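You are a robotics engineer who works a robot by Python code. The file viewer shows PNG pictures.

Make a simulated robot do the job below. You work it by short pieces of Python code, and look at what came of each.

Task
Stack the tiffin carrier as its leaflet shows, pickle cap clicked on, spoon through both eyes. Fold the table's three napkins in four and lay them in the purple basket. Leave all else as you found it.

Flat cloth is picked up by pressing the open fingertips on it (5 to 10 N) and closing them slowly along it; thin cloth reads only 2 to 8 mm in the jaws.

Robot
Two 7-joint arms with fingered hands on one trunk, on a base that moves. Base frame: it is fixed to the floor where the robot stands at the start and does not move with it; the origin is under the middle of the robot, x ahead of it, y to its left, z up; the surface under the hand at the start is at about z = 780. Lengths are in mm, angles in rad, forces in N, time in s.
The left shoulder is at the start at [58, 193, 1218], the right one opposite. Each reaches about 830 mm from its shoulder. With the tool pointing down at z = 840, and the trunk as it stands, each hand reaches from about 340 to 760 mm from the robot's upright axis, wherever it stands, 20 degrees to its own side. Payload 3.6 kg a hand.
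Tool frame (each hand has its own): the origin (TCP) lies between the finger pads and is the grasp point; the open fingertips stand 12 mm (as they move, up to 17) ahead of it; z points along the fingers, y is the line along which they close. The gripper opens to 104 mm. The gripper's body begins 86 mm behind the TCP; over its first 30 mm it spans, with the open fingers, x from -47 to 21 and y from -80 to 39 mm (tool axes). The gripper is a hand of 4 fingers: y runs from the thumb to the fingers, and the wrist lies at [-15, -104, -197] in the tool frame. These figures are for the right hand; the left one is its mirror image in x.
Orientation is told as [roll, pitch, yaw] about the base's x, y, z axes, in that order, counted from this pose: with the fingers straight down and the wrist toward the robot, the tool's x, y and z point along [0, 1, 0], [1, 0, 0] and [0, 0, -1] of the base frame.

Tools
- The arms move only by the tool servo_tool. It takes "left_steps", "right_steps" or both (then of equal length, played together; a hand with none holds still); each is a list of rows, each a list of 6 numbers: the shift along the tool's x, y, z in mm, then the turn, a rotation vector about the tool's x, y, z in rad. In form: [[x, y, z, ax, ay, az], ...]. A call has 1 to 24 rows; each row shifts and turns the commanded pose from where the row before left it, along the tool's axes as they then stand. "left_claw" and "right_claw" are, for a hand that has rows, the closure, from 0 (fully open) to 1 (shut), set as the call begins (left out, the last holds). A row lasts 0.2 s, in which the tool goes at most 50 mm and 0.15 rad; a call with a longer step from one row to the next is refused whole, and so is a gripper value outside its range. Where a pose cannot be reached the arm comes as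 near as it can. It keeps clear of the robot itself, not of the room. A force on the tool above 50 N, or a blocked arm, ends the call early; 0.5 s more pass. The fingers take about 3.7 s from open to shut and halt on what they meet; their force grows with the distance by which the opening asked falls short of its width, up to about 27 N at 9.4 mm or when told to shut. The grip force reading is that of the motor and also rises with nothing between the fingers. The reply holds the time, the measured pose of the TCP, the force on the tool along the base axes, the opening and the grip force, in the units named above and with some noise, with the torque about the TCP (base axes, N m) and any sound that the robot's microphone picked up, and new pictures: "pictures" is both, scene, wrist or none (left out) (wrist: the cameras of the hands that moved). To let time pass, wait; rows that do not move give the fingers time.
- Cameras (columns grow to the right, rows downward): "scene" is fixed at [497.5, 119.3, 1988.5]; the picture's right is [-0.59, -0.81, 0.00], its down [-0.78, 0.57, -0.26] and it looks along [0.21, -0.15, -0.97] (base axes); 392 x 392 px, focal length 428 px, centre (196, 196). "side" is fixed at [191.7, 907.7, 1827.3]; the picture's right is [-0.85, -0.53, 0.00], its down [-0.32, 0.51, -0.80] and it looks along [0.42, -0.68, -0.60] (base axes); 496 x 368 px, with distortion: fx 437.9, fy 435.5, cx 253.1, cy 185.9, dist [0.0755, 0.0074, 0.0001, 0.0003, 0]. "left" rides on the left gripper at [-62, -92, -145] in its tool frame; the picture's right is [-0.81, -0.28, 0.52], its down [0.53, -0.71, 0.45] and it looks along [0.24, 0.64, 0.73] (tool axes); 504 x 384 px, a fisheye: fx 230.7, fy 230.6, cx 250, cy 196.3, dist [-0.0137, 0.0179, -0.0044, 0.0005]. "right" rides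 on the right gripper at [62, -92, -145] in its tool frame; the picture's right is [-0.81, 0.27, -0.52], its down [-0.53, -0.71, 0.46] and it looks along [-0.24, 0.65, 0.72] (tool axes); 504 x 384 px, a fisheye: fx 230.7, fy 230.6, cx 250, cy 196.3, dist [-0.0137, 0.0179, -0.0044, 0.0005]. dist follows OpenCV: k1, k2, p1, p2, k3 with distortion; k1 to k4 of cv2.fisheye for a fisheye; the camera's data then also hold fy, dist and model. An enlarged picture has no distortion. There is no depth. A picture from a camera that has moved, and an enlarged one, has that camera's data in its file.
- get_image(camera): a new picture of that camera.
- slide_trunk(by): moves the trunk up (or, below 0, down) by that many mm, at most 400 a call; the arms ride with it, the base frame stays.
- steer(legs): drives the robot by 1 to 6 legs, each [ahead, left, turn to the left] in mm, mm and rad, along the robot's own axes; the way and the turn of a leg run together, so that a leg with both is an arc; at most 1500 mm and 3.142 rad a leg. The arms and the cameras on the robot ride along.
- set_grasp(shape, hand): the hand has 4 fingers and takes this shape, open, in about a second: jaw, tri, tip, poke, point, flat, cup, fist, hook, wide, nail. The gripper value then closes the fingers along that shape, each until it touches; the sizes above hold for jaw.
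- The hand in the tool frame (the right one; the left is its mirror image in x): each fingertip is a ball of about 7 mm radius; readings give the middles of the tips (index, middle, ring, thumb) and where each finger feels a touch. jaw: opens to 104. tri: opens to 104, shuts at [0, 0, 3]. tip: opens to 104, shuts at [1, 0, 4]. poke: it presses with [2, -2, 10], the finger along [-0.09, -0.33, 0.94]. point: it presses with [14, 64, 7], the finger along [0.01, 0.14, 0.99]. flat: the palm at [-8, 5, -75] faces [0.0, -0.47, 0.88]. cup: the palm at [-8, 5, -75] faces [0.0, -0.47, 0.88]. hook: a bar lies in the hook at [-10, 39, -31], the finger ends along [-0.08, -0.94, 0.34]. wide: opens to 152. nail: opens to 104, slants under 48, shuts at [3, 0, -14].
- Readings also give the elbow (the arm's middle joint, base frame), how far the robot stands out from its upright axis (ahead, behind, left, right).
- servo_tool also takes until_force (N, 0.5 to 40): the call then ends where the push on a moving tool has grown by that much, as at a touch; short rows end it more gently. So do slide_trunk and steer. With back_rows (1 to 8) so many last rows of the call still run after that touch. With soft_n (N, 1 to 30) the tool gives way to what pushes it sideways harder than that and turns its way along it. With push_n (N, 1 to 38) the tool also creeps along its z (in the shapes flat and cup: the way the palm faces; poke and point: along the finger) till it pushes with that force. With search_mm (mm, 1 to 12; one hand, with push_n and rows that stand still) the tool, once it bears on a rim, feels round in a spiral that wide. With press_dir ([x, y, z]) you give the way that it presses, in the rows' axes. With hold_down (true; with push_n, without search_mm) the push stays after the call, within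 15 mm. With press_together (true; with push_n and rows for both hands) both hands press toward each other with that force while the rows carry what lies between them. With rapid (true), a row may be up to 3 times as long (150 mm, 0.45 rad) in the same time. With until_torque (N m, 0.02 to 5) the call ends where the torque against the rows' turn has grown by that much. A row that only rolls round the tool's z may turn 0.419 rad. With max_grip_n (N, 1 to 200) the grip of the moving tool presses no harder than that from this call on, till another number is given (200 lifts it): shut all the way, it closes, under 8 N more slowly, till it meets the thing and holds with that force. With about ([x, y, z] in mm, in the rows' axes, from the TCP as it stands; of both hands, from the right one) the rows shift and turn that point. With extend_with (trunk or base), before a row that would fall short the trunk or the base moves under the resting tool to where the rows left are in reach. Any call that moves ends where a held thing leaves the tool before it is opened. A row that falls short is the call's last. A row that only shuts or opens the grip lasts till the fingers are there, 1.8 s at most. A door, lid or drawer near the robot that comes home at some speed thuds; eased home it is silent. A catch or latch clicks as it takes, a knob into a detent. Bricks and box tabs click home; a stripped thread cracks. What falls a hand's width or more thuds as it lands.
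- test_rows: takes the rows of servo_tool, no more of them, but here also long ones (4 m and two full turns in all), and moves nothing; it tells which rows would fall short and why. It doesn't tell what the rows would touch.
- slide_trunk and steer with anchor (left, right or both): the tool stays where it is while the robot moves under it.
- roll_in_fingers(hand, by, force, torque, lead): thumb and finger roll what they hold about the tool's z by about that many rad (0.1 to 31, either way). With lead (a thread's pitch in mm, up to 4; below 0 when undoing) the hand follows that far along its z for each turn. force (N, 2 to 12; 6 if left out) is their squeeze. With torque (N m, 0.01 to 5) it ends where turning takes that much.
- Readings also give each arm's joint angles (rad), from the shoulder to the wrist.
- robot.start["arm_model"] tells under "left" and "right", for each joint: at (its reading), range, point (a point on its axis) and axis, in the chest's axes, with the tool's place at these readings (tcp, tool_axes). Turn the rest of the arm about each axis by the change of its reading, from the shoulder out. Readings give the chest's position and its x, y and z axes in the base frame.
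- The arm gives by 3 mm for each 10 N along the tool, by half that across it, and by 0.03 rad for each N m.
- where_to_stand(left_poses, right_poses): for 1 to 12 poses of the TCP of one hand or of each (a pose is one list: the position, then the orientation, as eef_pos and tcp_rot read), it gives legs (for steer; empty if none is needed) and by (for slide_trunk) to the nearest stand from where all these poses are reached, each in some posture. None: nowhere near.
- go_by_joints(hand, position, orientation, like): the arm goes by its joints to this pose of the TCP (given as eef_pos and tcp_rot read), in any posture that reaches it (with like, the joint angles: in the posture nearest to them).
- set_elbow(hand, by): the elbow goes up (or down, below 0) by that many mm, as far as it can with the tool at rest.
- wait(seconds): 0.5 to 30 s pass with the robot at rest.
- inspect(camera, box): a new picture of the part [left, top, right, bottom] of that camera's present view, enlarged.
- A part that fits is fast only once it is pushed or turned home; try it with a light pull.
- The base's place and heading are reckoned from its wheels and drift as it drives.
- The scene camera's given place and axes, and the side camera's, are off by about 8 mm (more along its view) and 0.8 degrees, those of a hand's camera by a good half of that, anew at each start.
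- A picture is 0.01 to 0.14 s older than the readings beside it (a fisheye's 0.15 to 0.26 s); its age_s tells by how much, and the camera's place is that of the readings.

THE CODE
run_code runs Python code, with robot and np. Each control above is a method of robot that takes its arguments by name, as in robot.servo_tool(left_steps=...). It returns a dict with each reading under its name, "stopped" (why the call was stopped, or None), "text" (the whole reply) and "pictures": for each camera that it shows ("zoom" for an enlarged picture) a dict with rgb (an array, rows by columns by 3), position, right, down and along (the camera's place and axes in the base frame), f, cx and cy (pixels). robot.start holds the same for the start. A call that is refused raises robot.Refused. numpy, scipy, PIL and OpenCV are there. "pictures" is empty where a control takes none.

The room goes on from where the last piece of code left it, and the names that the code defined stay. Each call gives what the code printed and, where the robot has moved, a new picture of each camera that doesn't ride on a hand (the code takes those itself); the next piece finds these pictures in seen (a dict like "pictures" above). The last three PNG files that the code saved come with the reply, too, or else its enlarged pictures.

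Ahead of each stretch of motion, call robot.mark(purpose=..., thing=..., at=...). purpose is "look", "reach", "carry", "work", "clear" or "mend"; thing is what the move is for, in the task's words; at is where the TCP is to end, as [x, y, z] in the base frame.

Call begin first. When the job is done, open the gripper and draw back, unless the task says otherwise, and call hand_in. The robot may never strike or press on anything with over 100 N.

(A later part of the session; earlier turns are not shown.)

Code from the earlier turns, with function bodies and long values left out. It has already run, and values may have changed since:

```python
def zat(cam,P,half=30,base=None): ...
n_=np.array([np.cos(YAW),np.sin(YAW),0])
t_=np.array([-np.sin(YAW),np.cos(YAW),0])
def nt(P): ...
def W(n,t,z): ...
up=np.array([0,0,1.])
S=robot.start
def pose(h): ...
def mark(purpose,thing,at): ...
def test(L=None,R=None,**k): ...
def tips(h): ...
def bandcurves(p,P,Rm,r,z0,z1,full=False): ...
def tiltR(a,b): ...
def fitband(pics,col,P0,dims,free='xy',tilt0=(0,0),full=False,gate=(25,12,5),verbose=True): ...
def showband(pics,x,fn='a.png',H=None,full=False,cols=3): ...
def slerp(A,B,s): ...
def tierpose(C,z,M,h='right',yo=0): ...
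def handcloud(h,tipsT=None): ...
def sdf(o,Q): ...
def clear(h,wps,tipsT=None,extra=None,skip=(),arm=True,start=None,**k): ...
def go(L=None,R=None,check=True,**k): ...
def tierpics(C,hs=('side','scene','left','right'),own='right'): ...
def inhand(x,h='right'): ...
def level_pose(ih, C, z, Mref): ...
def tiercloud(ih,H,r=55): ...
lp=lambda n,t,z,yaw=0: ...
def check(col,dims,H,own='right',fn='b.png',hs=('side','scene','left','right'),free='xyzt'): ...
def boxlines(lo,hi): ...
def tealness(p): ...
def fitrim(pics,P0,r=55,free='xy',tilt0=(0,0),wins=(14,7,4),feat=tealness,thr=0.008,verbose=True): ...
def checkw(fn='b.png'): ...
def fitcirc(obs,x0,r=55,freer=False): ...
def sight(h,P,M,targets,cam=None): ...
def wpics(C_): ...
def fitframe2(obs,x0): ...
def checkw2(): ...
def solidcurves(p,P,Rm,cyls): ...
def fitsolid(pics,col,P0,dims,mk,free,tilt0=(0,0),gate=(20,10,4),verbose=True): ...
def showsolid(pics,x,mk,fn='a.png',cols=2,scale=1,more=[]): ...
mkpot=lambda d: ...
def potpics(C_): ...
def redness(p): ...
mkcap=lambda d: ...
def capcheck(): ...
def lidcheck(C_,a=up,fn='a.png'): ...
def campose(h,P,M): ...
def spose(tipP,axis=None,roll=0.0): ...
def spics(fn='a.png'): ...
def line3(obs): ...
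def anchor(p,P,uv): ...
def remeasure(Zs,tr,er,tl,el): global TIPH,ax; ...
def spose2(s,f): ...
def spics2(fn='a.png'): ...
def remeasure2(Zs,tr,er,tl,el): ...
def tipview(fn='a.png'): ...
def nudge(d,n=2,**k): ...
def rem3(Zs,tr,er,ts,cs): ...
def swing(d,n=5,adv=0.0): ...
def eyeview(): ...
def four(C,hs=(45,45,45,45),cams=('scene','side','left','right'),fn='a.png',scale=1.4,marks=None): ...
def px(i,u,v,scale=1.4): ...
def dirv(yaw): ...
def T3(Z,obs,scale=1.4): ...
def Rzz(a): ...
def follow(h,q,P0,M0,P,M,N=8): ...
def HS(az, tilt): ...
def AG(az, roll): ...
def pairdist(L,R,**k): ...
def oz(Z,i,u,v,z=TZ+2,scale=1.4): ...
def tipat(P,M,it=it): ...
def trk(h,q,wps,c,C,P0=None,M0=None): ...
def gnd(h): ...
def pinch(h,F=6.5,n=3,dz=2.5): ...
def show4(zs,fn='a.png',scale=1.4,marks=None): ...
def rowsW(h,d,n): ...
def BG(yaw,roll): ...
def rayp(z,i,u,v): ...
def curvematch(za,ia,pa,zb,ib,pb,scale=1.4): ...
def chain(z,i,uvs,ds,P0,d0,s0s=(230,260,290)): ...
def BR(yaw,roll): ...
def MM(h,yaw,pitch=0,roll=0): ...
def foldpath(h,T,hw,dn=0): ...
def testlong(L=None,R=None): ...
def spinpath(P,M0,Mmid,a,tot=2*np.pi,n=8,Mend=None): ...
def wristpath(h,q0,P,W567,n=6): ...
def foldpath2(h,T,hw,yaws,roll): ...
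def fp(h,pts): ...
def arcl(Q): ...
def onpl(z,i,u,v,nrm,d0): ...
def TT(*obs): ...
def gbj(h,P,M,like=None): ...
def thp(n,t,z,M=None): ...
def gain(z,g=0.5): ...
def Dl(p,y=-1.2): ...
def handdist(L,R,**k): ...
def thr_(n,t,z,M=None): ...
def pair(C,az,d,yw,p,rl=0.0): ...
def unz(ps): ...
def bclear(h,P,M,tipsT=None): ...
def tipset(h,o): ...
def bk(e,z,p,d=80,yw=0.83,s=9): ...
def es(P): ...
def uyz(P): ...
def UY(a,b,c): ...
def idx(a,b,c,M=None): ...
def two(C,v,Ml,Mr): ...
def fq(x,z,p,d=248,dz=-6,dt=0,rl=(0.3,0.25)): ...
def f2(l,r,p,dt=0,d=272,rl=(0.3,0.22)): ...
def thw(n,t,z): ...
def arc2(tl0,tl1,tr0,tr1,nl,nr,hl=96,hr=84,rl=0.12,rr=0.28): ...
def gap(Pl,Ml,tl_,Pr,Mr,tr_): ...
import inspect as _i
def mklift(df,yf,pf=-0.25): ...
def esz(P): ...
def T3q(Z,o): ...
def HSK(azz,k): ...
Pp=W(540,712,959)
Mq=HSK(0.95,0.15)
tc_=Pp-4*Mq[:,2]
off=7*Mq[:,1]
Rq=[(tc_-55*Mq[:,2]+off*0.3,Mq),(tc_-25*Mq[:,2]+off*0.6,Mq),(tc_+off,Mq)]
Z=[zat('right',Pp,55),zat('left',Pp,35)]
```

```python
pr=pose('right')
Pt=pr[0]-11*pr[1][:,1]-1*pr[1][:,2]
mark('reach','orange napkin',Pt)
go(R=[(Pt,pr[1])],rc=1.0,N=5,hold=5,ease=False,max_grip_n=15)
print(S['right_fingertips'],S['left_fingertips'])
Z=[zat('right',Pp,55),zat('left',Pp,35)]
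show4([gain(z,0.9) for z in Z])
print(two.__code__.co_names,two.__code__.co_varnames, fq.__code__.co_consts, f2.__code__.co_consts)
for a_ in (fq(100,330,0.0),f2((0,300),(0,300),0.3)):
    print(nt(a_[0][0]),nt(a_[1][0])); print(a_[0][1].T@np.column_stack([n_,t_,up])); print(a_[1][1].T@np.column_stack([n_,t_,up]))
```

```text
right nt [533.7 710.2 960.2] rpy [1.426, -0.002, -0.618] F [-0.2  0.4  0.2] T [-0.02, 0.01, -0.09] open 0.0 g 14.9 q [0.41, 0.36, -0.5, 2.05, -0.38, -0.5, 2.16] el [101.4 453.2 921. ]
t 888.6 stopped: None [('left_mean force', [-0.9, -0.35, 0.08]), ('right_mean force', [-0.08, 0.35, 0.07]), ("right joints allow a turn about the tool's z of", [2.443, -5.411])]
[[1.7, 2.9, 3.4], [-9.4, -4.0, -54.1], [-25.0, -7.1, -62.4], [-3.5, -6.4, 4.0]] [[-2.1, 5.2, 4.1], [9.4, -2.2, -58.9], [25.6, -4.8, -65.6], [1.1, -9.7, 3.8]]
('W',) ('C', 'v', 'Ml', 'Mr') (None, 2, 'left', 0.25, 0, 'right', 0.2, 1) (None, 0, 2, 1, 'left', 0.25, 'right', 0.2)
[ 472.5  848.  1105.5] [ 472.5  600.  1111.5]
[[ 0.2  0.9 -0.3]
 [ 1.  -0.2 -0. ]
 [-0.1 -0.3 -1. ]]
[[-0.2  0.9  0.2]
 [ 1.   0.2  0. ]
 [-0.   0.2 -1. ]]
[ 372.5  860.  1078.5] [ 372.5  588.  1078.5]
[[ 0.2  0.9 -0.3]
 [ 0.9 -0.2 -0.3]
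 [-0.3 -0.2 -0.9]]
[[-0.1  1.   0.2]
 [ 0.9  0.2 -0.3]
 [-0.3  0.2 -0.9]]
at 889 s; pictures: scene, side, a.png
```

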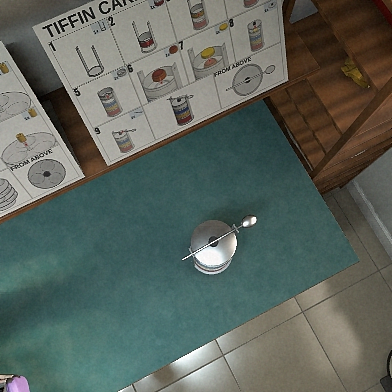

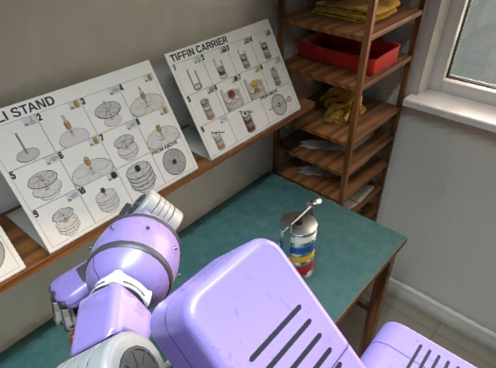

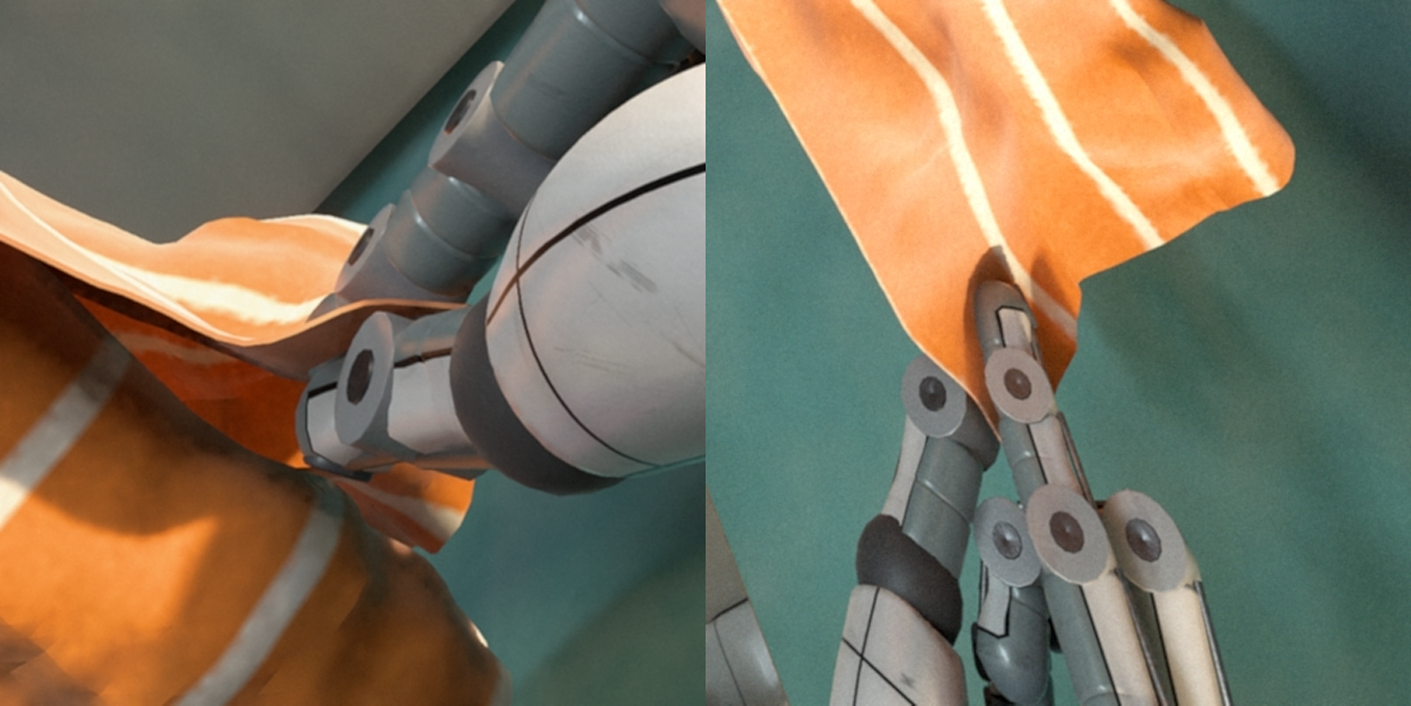

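```python
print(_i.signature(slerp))
pl,pr=pose('left'),pose('right')
RL=(-0.4,0.22)
endp=f2((95,345),(95,345),0.1,d=252,rl=RL)
Lp=[(553,790,1212),(535,812,1210),(510,838,1196),(485,850,1160)]
Rp=[(528,684,995),(518,650,1040),(500,622,1080),(483,604,1108)]
ss=[0.2,0.42,0.64,0.84]
Lq=[(W(*p),slerp(pl[1],endp[0][1],s)) for p,s in zip(Lp,ss)]+[endp[0]]
Rq=[(W(*p),slerp(pr[1],endp[1][1],s)) for p,s in zip(Rp,ss)]+[endp[1]]
pairdist(Lq,Rq); handdist(Lq,Rq); test(L=Lq,R=Rq); clear('left',Lq); clear('right',Rq)
```

```text
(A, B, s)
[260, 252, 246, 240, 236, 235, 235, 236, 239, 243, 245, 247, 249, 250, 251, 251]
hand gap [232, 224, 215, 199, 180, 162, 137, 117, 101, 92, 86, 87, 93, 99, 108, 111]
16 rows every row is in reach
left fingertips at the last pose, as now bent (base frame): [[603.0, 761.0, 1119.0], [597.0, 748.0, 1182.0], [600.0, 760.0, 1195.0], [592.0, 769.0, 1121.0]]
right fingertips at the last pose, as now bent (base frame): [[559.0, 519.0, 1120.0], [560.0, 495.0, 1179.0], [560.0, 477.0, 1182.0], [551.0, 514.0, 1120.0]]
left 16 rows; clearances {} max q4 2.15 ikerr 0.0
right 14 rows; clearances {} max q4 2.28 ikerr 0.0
at 890 s; pictures: scene, side
```

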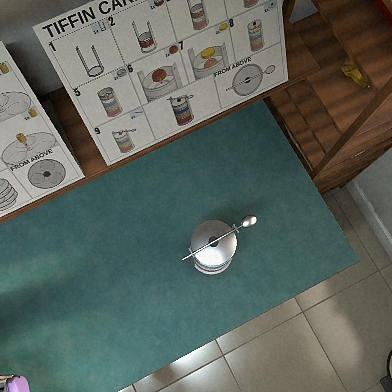

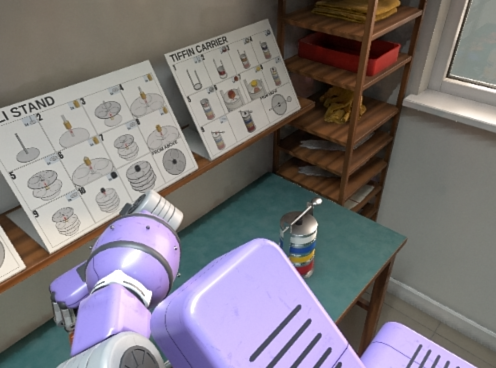

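```python
mark('work','orange napkin',endp[1][0])
go(L=Lq,R=Rq,v=18,w=0.1)
print(S['right_fingertips'],S['left_fingertips'])
P=W(468,724,980)
Z=[zat('left',P,150),zat('right',P,150),zat('left',pose('left')[0],60),zat('right',pose('right')[0],60)]
show4([gain(z,0.85) for z in Z])
```

```text
left nt [ 466.9  849.4 1123.9] rpy [0.405, 0.101, -0.245] F [-0.7 -0.7  0.2] T [0.03, -0.1, 0.04] open 0.0 g 15.0 q [2.63, 0.58, -1.92, 2.14, 1.4, -1.46, 1.13] el [ 311.  1080.6 1377. ]
right nt [ 467.1  598.4 1123.9] rpy [0.216, 0.103, 0.195] F [0.4 0.4 0.1] T [-0.02, 0.04, -0.01] open 0.0 g 14.8 q [1.69, 0.95, -0.83, 2.14, 1.36, -1.6, 0.96] el [ 272.2  307.1 1179. ]
t 894.1 stopped: None [("left joints allow a turn about the tool's z of", [3.491, -2.269]), ("right joints allow a turn about the tool's z of", [2.618, -3.491])]
[[1.7, 2.9, 3.4], [-9.0, -3.1, -57.5], [-26.1, -3.6, -65.0], [-3.9, -4.5, 2.7]] [[-2.0, 4.3, 3.7], [8.6, -4.3, -58.8], [25.6, -4.8, -65.6], [2.1, -8.6, 4.5]]
at 895 s; pictures: scene, side, a.png
```

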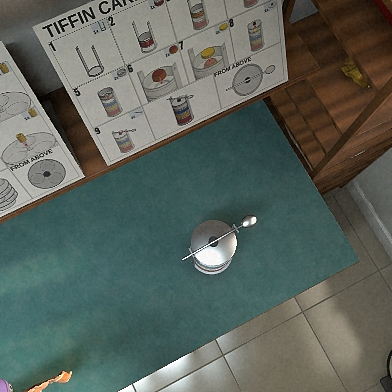

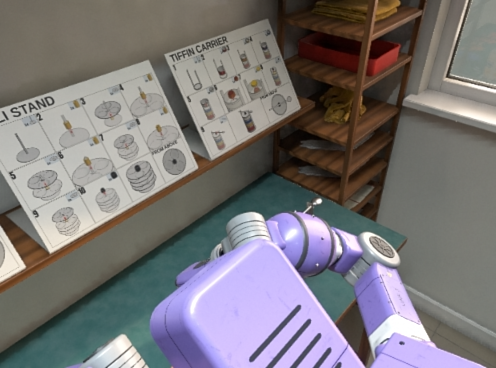

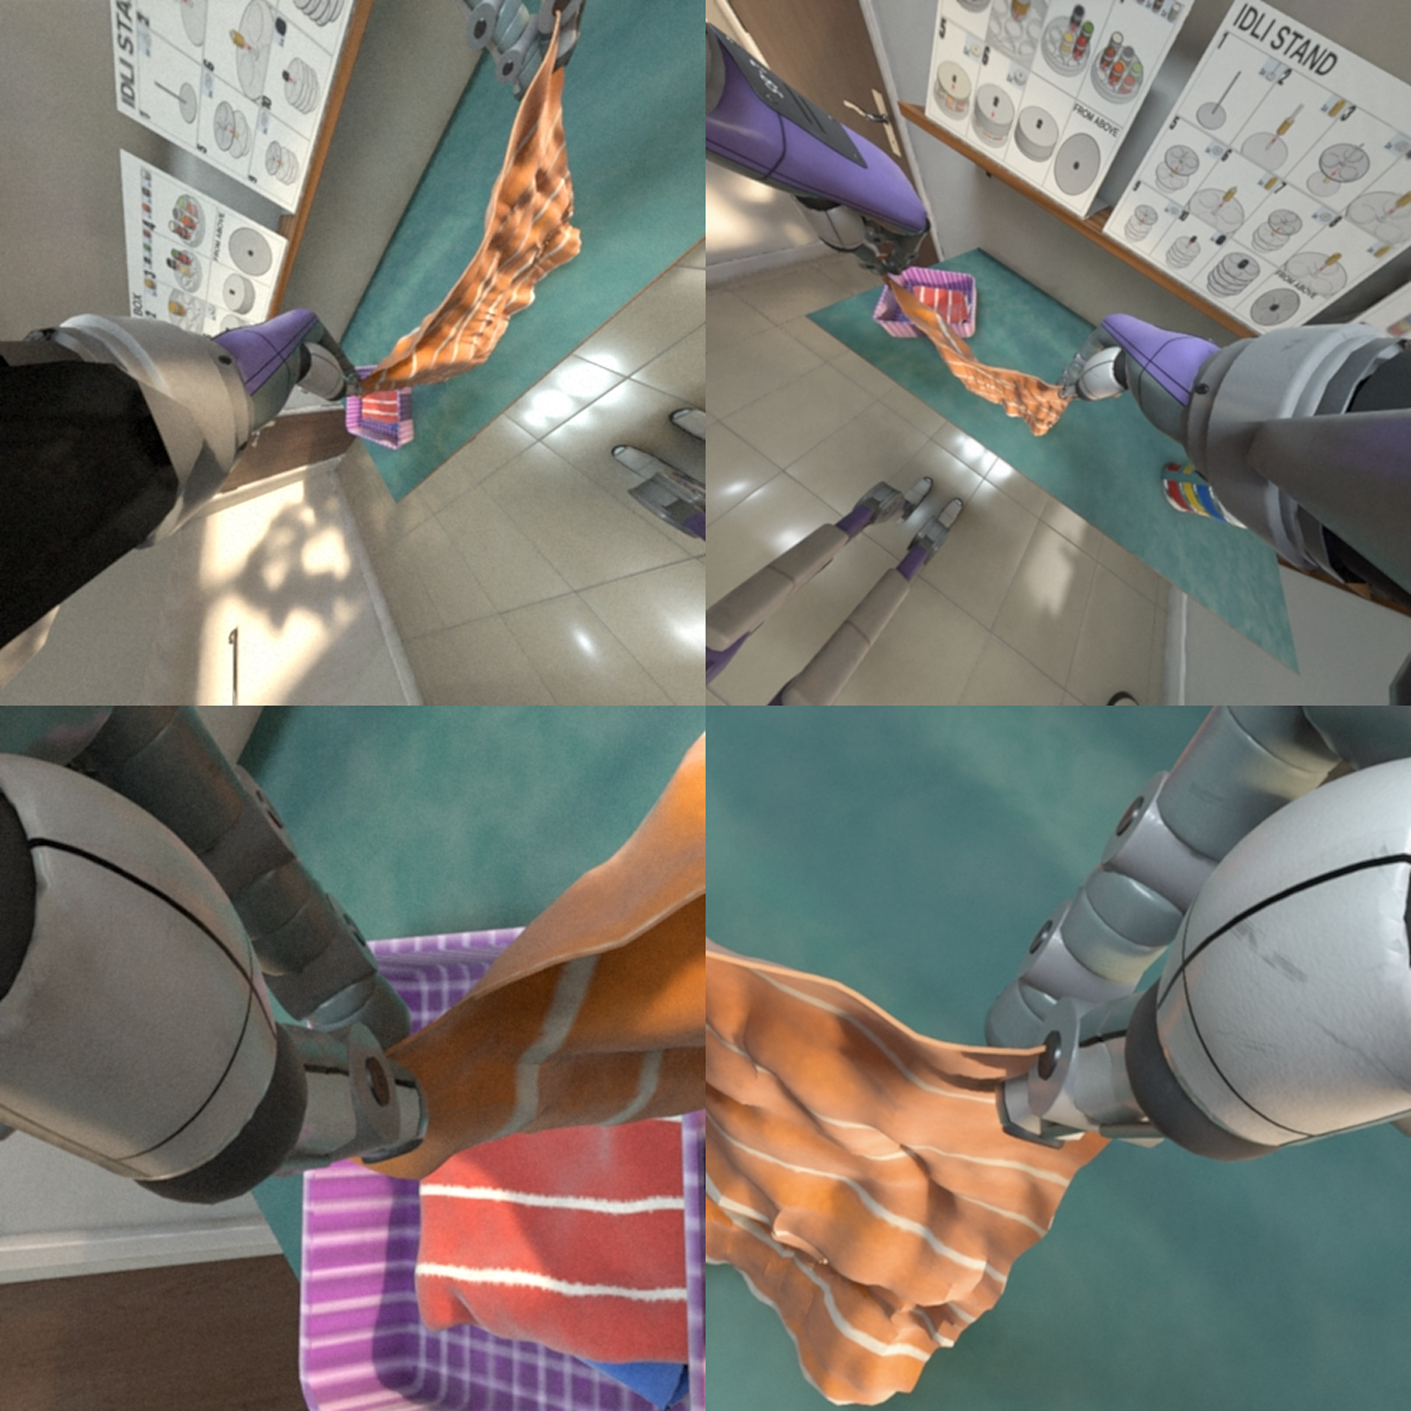

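```python
P=W(468,690,900)
Z=[zat('left',P,75),zat('right',P,75),zat('scene',W(468,600,900),40),zat('left',W(468,790,1030),70)]
show4([gain(z,0.9) for z in Z])
```

```text
at 895 s; pictures: a.png
```

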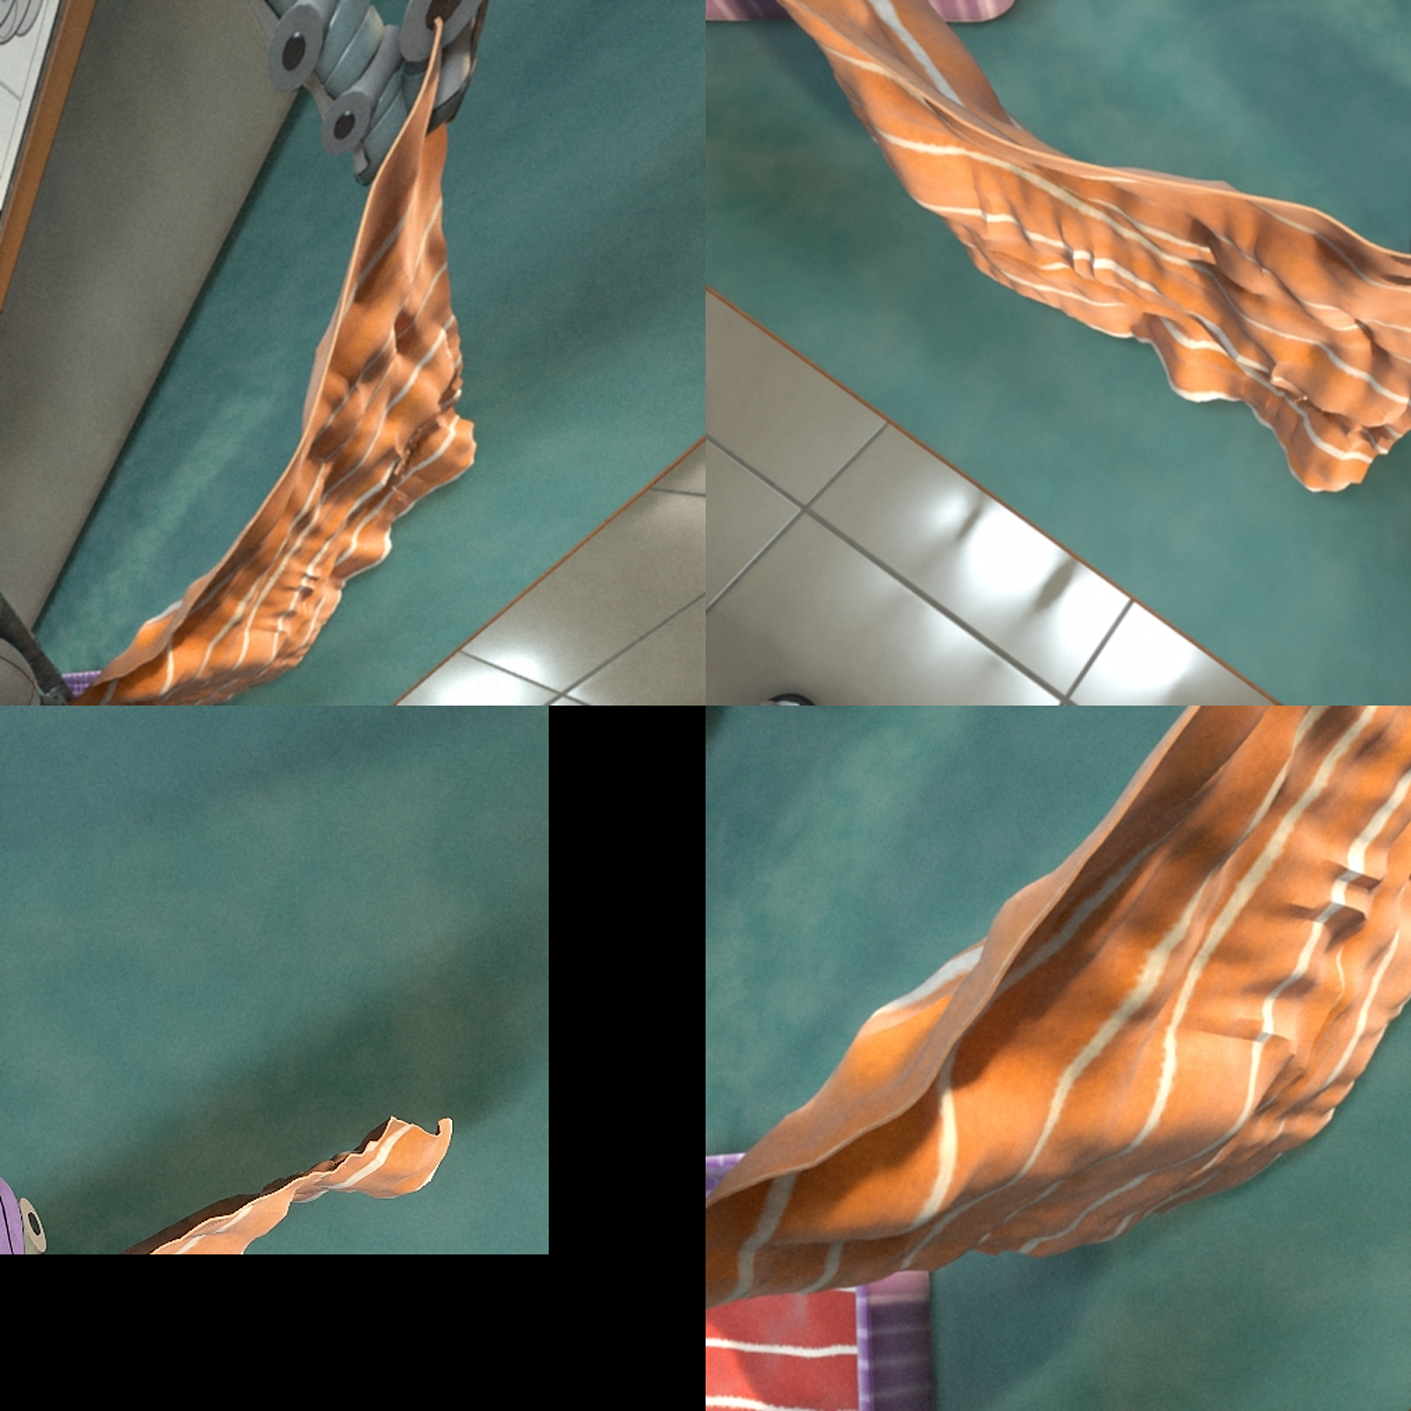

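```python
T3(Z,{0:(389,545),1:(1195,399)})
T3(Z,{0:(474,462),1:(1320,491)})
print(nt(oz(Z,2,450,1120,835)),nt(oz(Z,2,392,1118,870)))
T3(Z,{0:(300,660),1:(978,268)})
hang=[f2((40,345),(40,345),0.3,d=260,rl=RL),f2((-25,335),(-25,335),0.52,d=264,rl=RL),f2((-55,305),(-55,305),0.6,d=264,rl=RL),f2((-50,265),(-50,265),0.55,d=264,rl=RL),f2((0,262),(0,262),0.3,d=264,rl=RL),f2((45,258),(45,258),0.1,d=264,rl=RL)]
Lq,Rq=unz(hang)
handdist(Lq,Rq); test(L=Lq,R=Rq); clear('left',Lq); clear('right',Rq)
```

```text
[454.9 640.8 842.5] [0.8, 0.8]
[454.1 558.  826.5] [0.6, 0.6]
[471.4 553.8 835. ] [481.5 561.  870. ]
[443.8 768.3 854.2] [0.7, 0.7]
hand gap [108, 107, 104, 99, 95, 95, 100, 107, 114, 120, 122]
11 rows every row is in reach
left fingertips at the last pose, as now bent (base frame): [[555.0, 776.0, 1031.0], [548.0, 763.0, 1094.0], [552.0, 775.0, 1107.0], [545.0, 785.0, 1034.0]]
right fingertips at the last pose, as now bent (base frame): [[510.0, 521.0, 1033.0], [510.0, 497.0, 1091.0], [510.0, 479.0, 1094.0], [502.0, 515.0, 1033.0]]
left 11 rows; clearances {} max q4 2.39 ikerr 0.0
right 11 rows; clearances {} max q4 2.4 ikerr 0.0
at 895 s; pictures: scene, side
```

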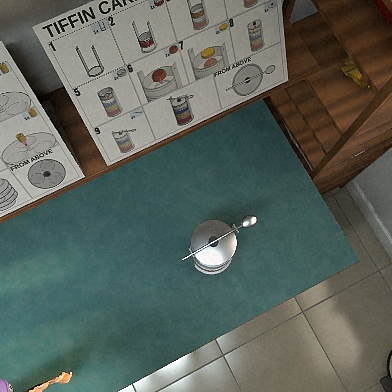

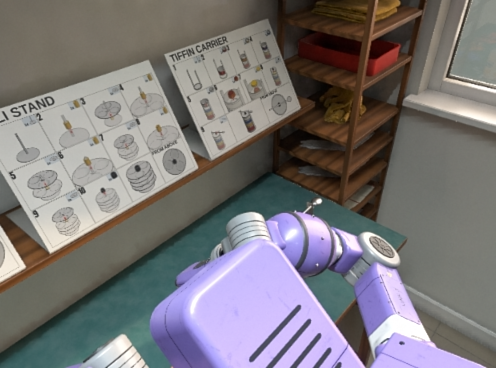

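```python
hang=[f2((40,342),(40,345),0.3,d=258,rl=RL),f2((-25,327),(-25,337),0.52,d=262,rl=RL),f2((-55,295),(-55,309),0.6,d=263,rl=RL),f2((-50,253),(-50,269),0.55,d=263,rl=RL),f2((0,248),(0,265),0.3,d=263,rl=RL),f2((50,244),(50,261),0.1,d=263,rl=RL)]
Lq,Rq=unz(hang)
mark('work','orange napkin',Rq[-1][0])
go(L=Lq,R=Rq,v=16,w=0.08)
print(S['right_fingertips'],S['left_fingertips'])
P=W(375,715,790)
Z=[zat('left',P,100),zat('right',P,100),zat('scene',W(380,580,780),40)]
show4([gain(z,0.9) for z in Z])
```

```text
left nt [ 422.7  854.8 1022.4] rpy [0.394, 0.098, -0.25] F [-0.8 -0.8  0.4] T [0.05, -0.09, 0.03] open 0.0 g 15.6 q [2.48, 0.56, -2.07, 2.38, 1.12, -1.44, 1.45] el [ 335.8 1077.3 1338. ]
right nt [ 422.7  593.1 1038.9] rpy [0.223, 0.098, 0.202] F [0.1 0.  0.2] T [-0.02, 0.05, 0.01] open 0.0 g 14.8 q [1.5, 1.15, -0.95, 2.37, 1.22, -1.36, 1.04] el [ 215.4  274.3 1163. ]
t 899.9 stopped: None [("left joints allow a turn about the tool's z of", [4.189, -1.92]), ("right joints allow a turn about the tool's z of", [2.618, -3.84])]
[[2.9, 1.8, 4.2], [-9.0, -3.1, -57.5], [-26.1, -3.6, -65.0], [-5.1, -5.0, 4.0]] [[-2.0, 4.3, 3.7], [8.6, -4.3, -58.8], [25.6, -4.8, -65.6], [1.9, -7.6, 4.0]]
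at 900 s; pictures: scene, side, a.png
```

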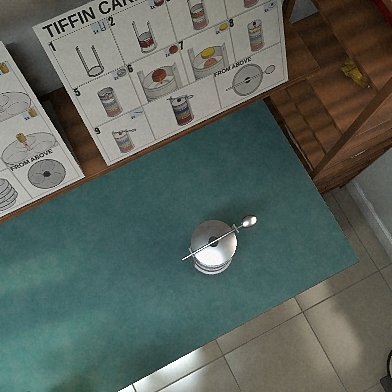

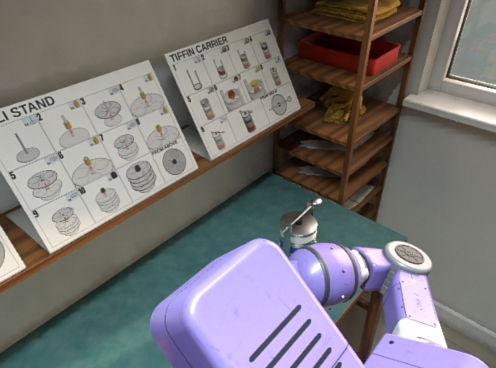

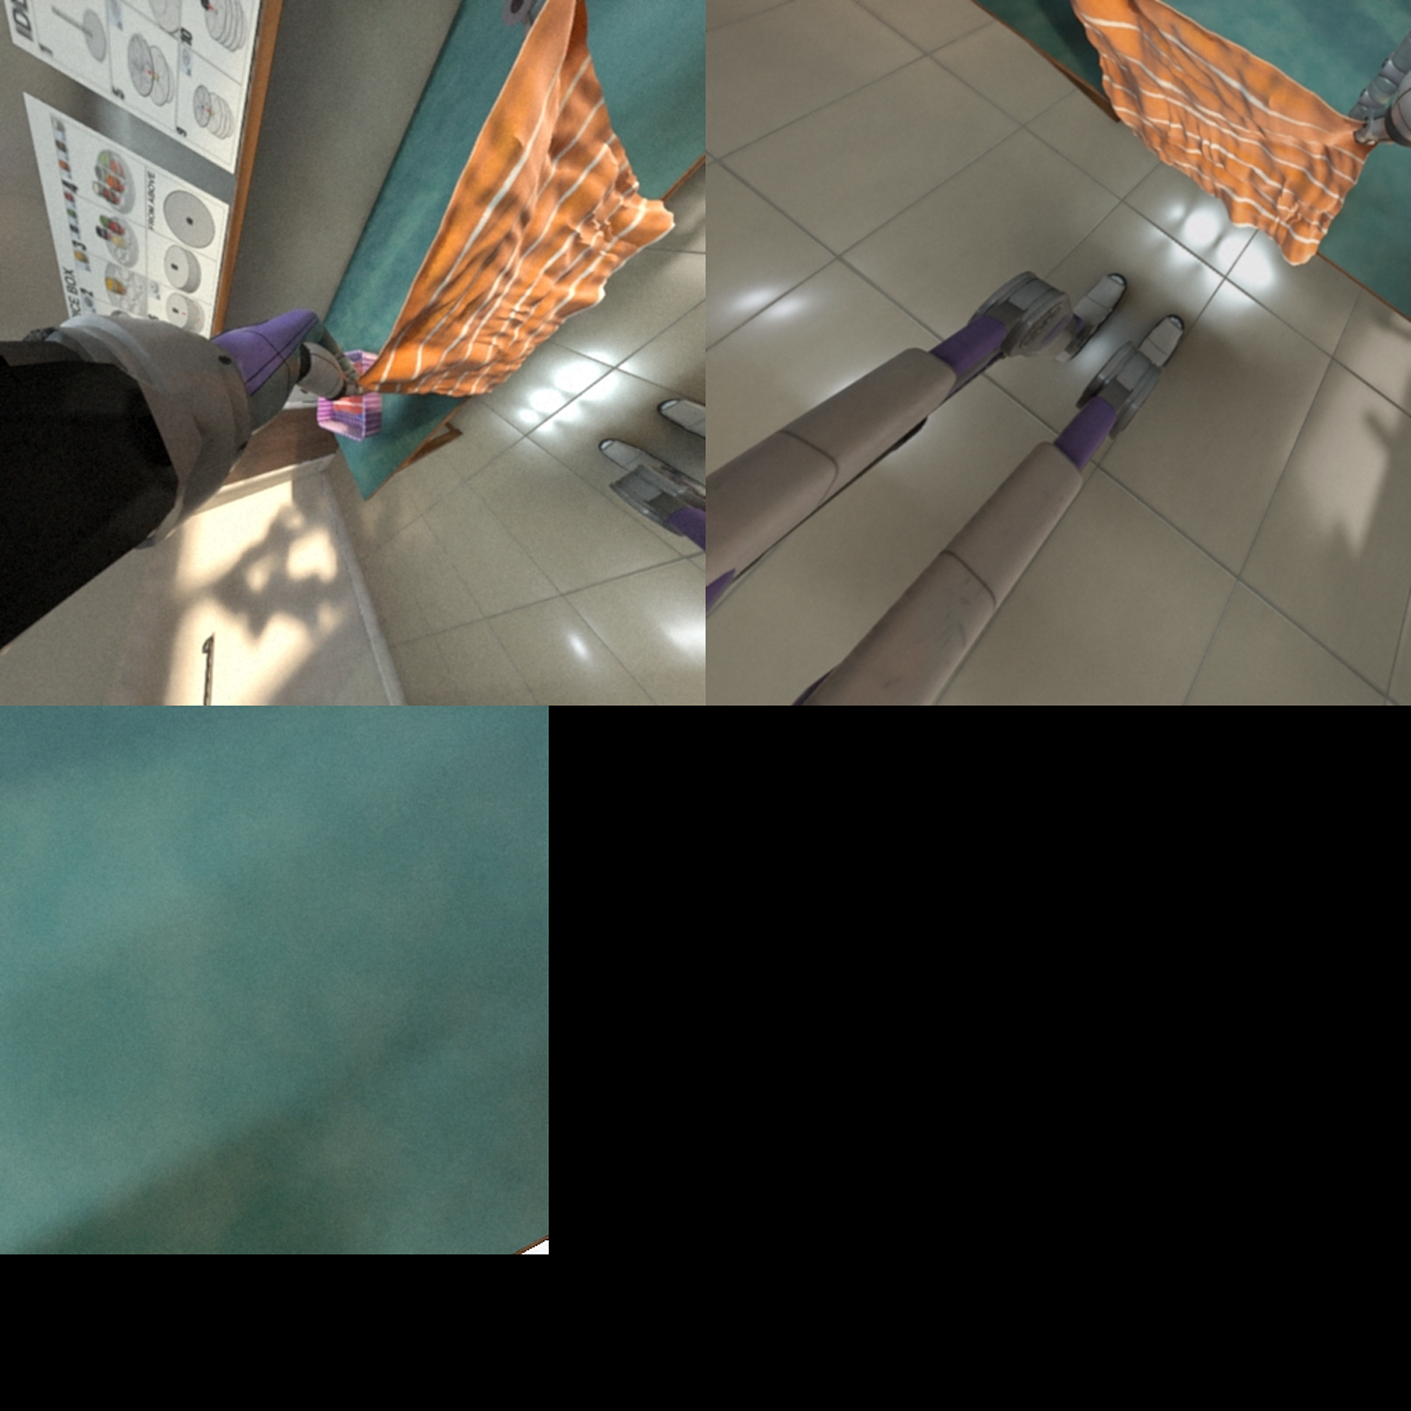

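```python
Z=[zat('left',W(360,850,755),35),zat('right',W(360,850,755),30),zat('left',W(360,570,750),30),zat('right',W(360,570,750),35)]
show4([gain(z,0.9) for z in Z],marks=[W(372.5,t0,778.5) for t0 in range(540,900,20)])
```

```text
at 901 s; pictures: a.png
```

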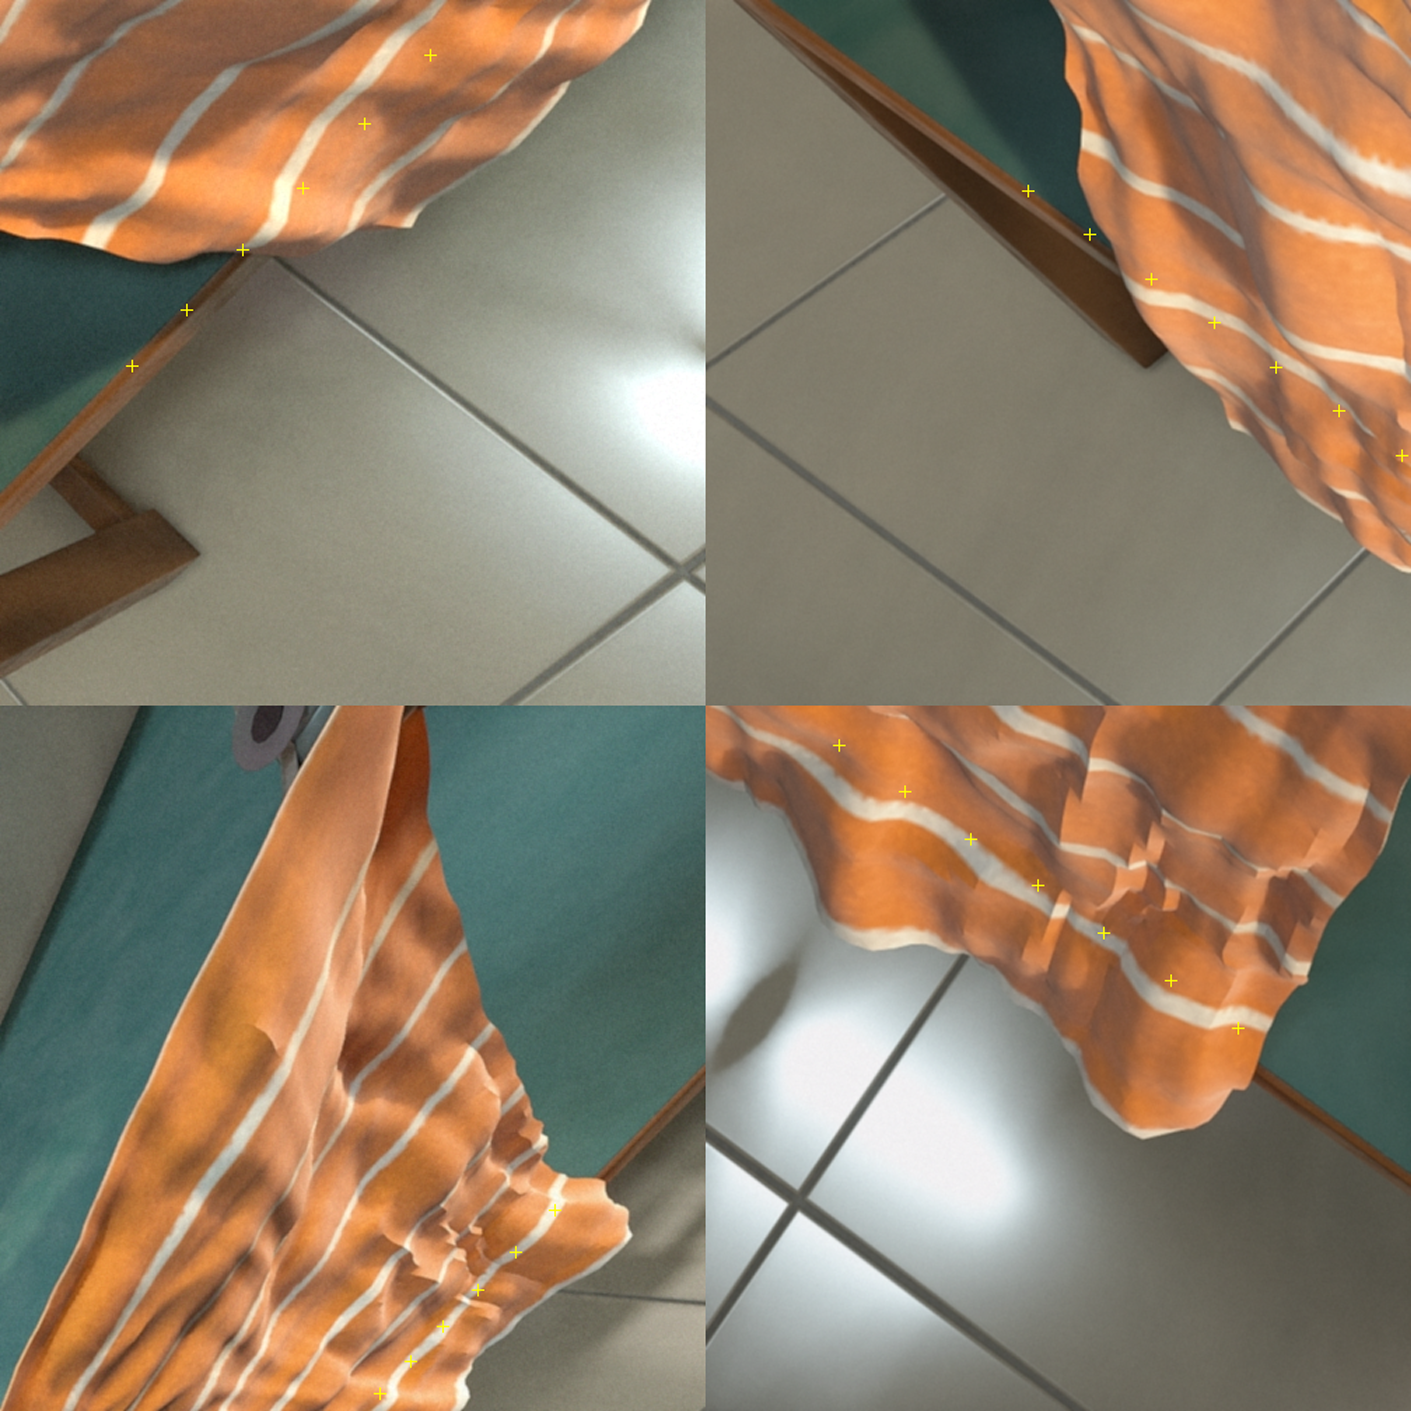

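```python
T3(Z,{0:(412,227),1:(1233,428)})
T3(Z,{0:(352,230),1:(1188,370)})
T3(Z,{0:(257,246),1:(1130,292)})
T3(Z,{0:(93,246),1:(1081,140)})
print()
T3(Z,{2:(606,1182),3:(1247,1089)})
T3(Z,{2:(562,1176),3:(1270,1022)})
T3(Z,{2:(545,1142),3:(1307,970)})
T3(Z,{2:(631,1237),3:(1140,1136)})
T3(Z,{2:(465,1392),3:(850,940)})
```

```text
[359.5 821.8 717.1] [0.3, 0.3]
[362.4 824.5 758.1] [0.4, 0.4]
[367.5 834.1 792. ] [1.3, 1.3]
[382.5 846.8 836. ] [0.7, 0.7]

[363.3 532.6 786.1] [0.6, 0.6]
[375.9 537.6 799.4] [0.4, 0.4]
[385.1 540.7 826.8] [0.1, 0.1]
[343.5 546.6 768.8] [0.3, 0.3]
[342.8 630.1 778.2] [1.5, 1.5]
at 901 s; pictures: none, as the robot has not moved
```

```python
hang=[f2((5,258),(5,257),0.3,d=263,rl=RL),f2((-38,274),(-38,250),0.5,d=263,rl=RL),f2((-38,276),(-38,248),0.5,d=263,rl=RL),f2((5,274),(5,246),0.3,d=263,rl=RL),f2((50,270),(50,243),0.1,d=263,rl=RL)]
Lq,Rq=unz(hang)
pairdist(Lq,Rq)
mark('mend','orange napkin',Rq[-1][0])
go(L=Lq,R=Rq,v=13,w=0.07)
print(S['right_fingertips'],S['left_fingertips'])
Z=[zat('left',W(360,850,755),35),zat('right',W(360,850,755),30),zat('left',W(360,570,750),30),zat('right',W(360,570,750),35)]
show4([gain(z,0.9) for z in Z],marks=[W(372.5,t0,778.5) for t0 in range(540,900,20)])
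```

```text
[262, 262, 263, 263, 264, 264, 264, 264, 264]
left nt [ 423.   855.8 1048.3] rpy [0.398, 0.1, -0.259] F [-0.8 -1.   0.3] T [0.07, -0.09, 0.03] open 0.0 g 15.0 q [2.55, 0.58, -2.04, 2.37, 1.2, -1.43, 1.39] el [ 324.9 1082.7 1355. ]
right nt [ 422.3  592.8 1021.7] rpy [0.218, 0.105, 0.2] F [0.2 0.3 0.2] T [-0.04, 0.05, 0.01] open 0.0 g 15.2 q [1.44, 1.14, -0.95, 2.37, 1.17, -1.34, 1.04] el [ 212.5  273.8 1155. ]
t 904.4 stopped: None [("left joints allow a turn about the tool's z of", [4.014, -2.094]), ("right joints allow a turn about the tool's z of", [1.92, -3.84])]
[[2.7, 1.0, 3.4], [-9.0, -3.1, -57.5], [-26.1, -3.6, -65.0], [-4.9, -5.2, 3.1]] [[-2.0, 4.3, 3.7], [8.6, -4.3, -58.8], [25.6, -4.8, -65.6], [2.1, -7.7, 3.9]]
at 905 s; pictures: scene, side, a.png
```

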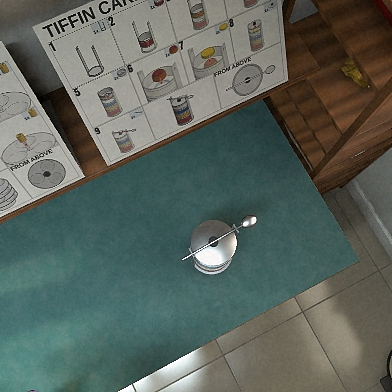

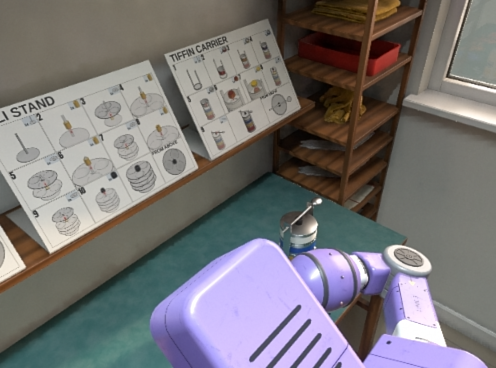

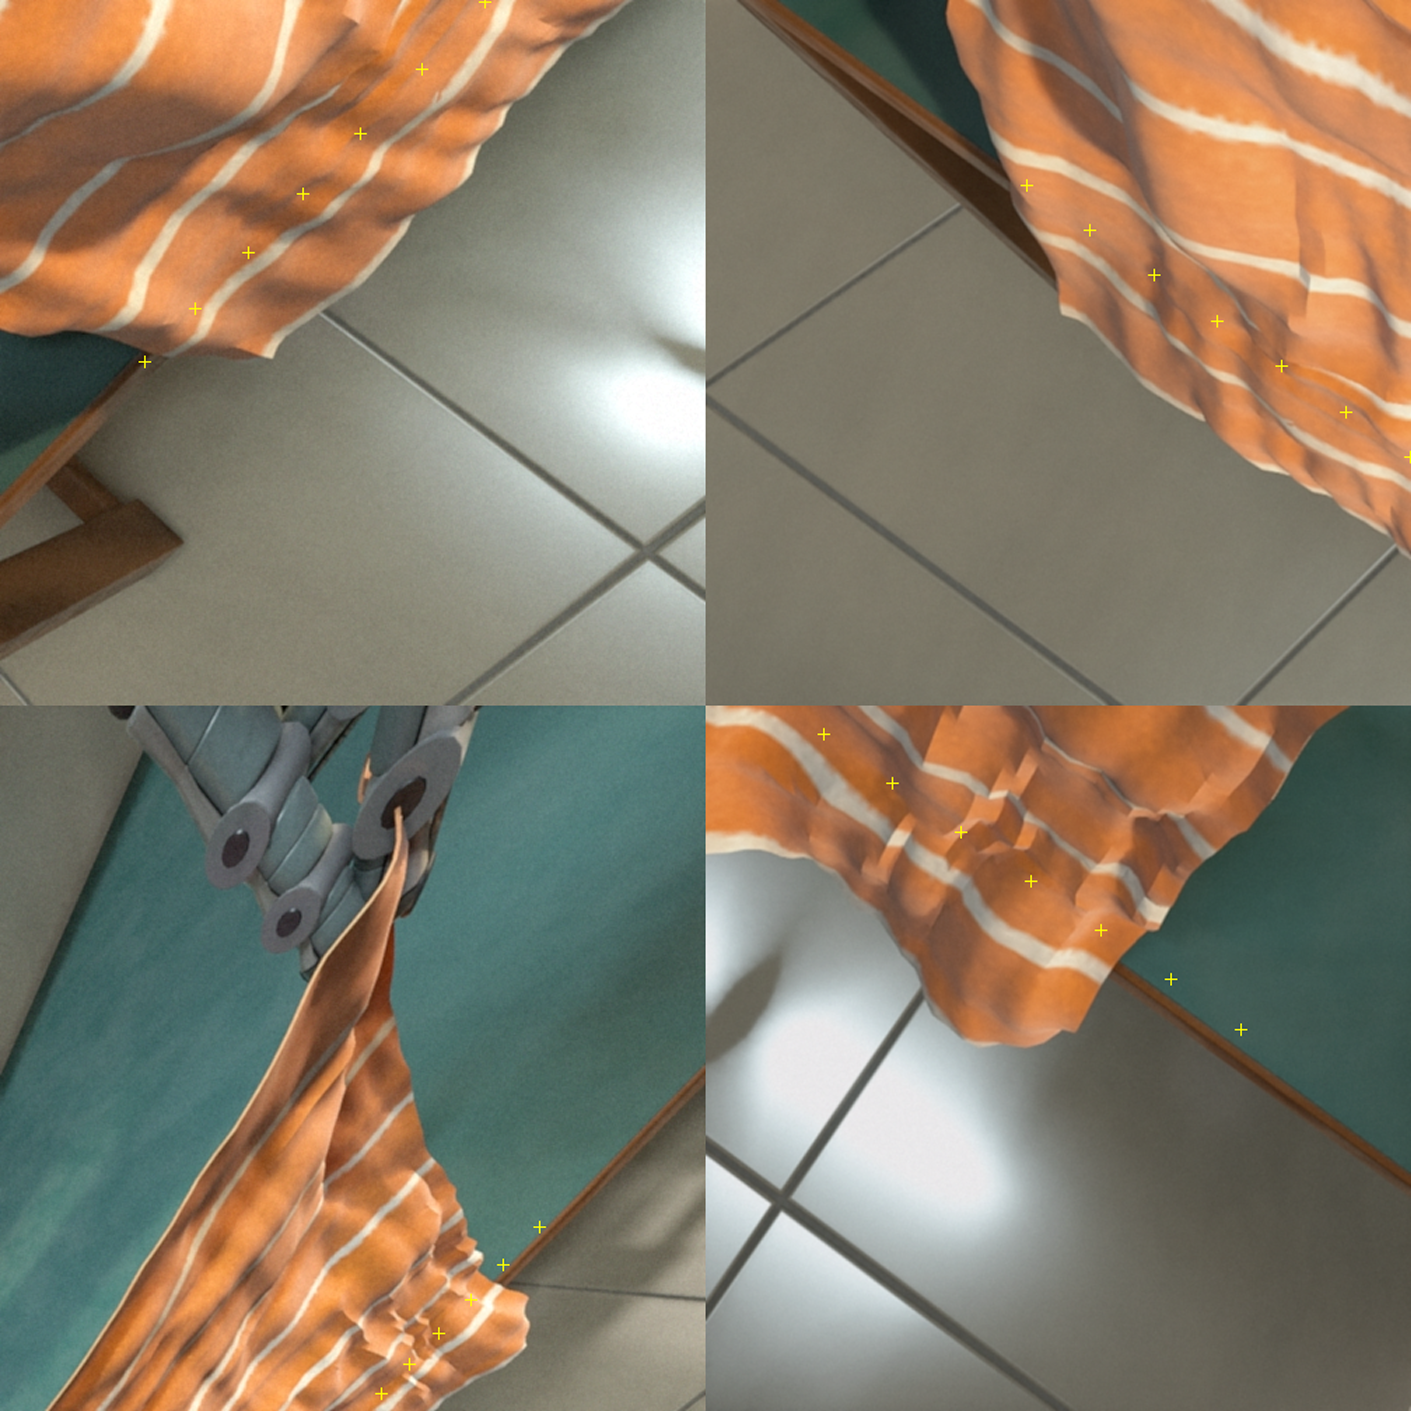

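```python
T3(Z,{0:(272,357),1:(1062,314)})
T3(Z,{0:(178,351),1:(1038,236)})
T3(Z,{0:(108,330),1:(1000,150)})
print()
T3(Z,{2:(527,1297),3:(1076,1031)})
T3(Z,{2:(500,1287),3:(1106,976)})
T3(Z,{2:(480,1255),3:(1162,917)})
T3(Z,{2:(465,1220),3:(1210,856)})
T3(Z,{2:(433,1160),3:(1286,766)})
T3(Z,{2:(528,1345),3:(975,1042)})
Z2=[zat('right',W(385,600,850),45),zat('left',W(385,600,850),22),zat('left',W(400,724,900),100),zat('right',W(400,724,900),100)]
show4([gain(z,0.9) for z in Z2],fn='b.png')
```

```text
[356.6 865.3 746.1] [0.6, 0.6]
[367.9 874.2 768. ] [2.3, 2.3]
[374.3 868.4 814.7] [2.4, 2.4]

[354.2 571.8 769.9] [0.5, 0.5]
[365.4 573.5 781.7] [0.2, 0.2]
[378.3 572.4 810.5] [0.2, 0.2]
[388.1 573.7 843.4] [0.8, 0.8]
[401.7 575.7 891.1] [0.4, 0.4]
[340.5 589.1 752. ] [0.4, 0.4]
at 905 s; pictures: b.png
```

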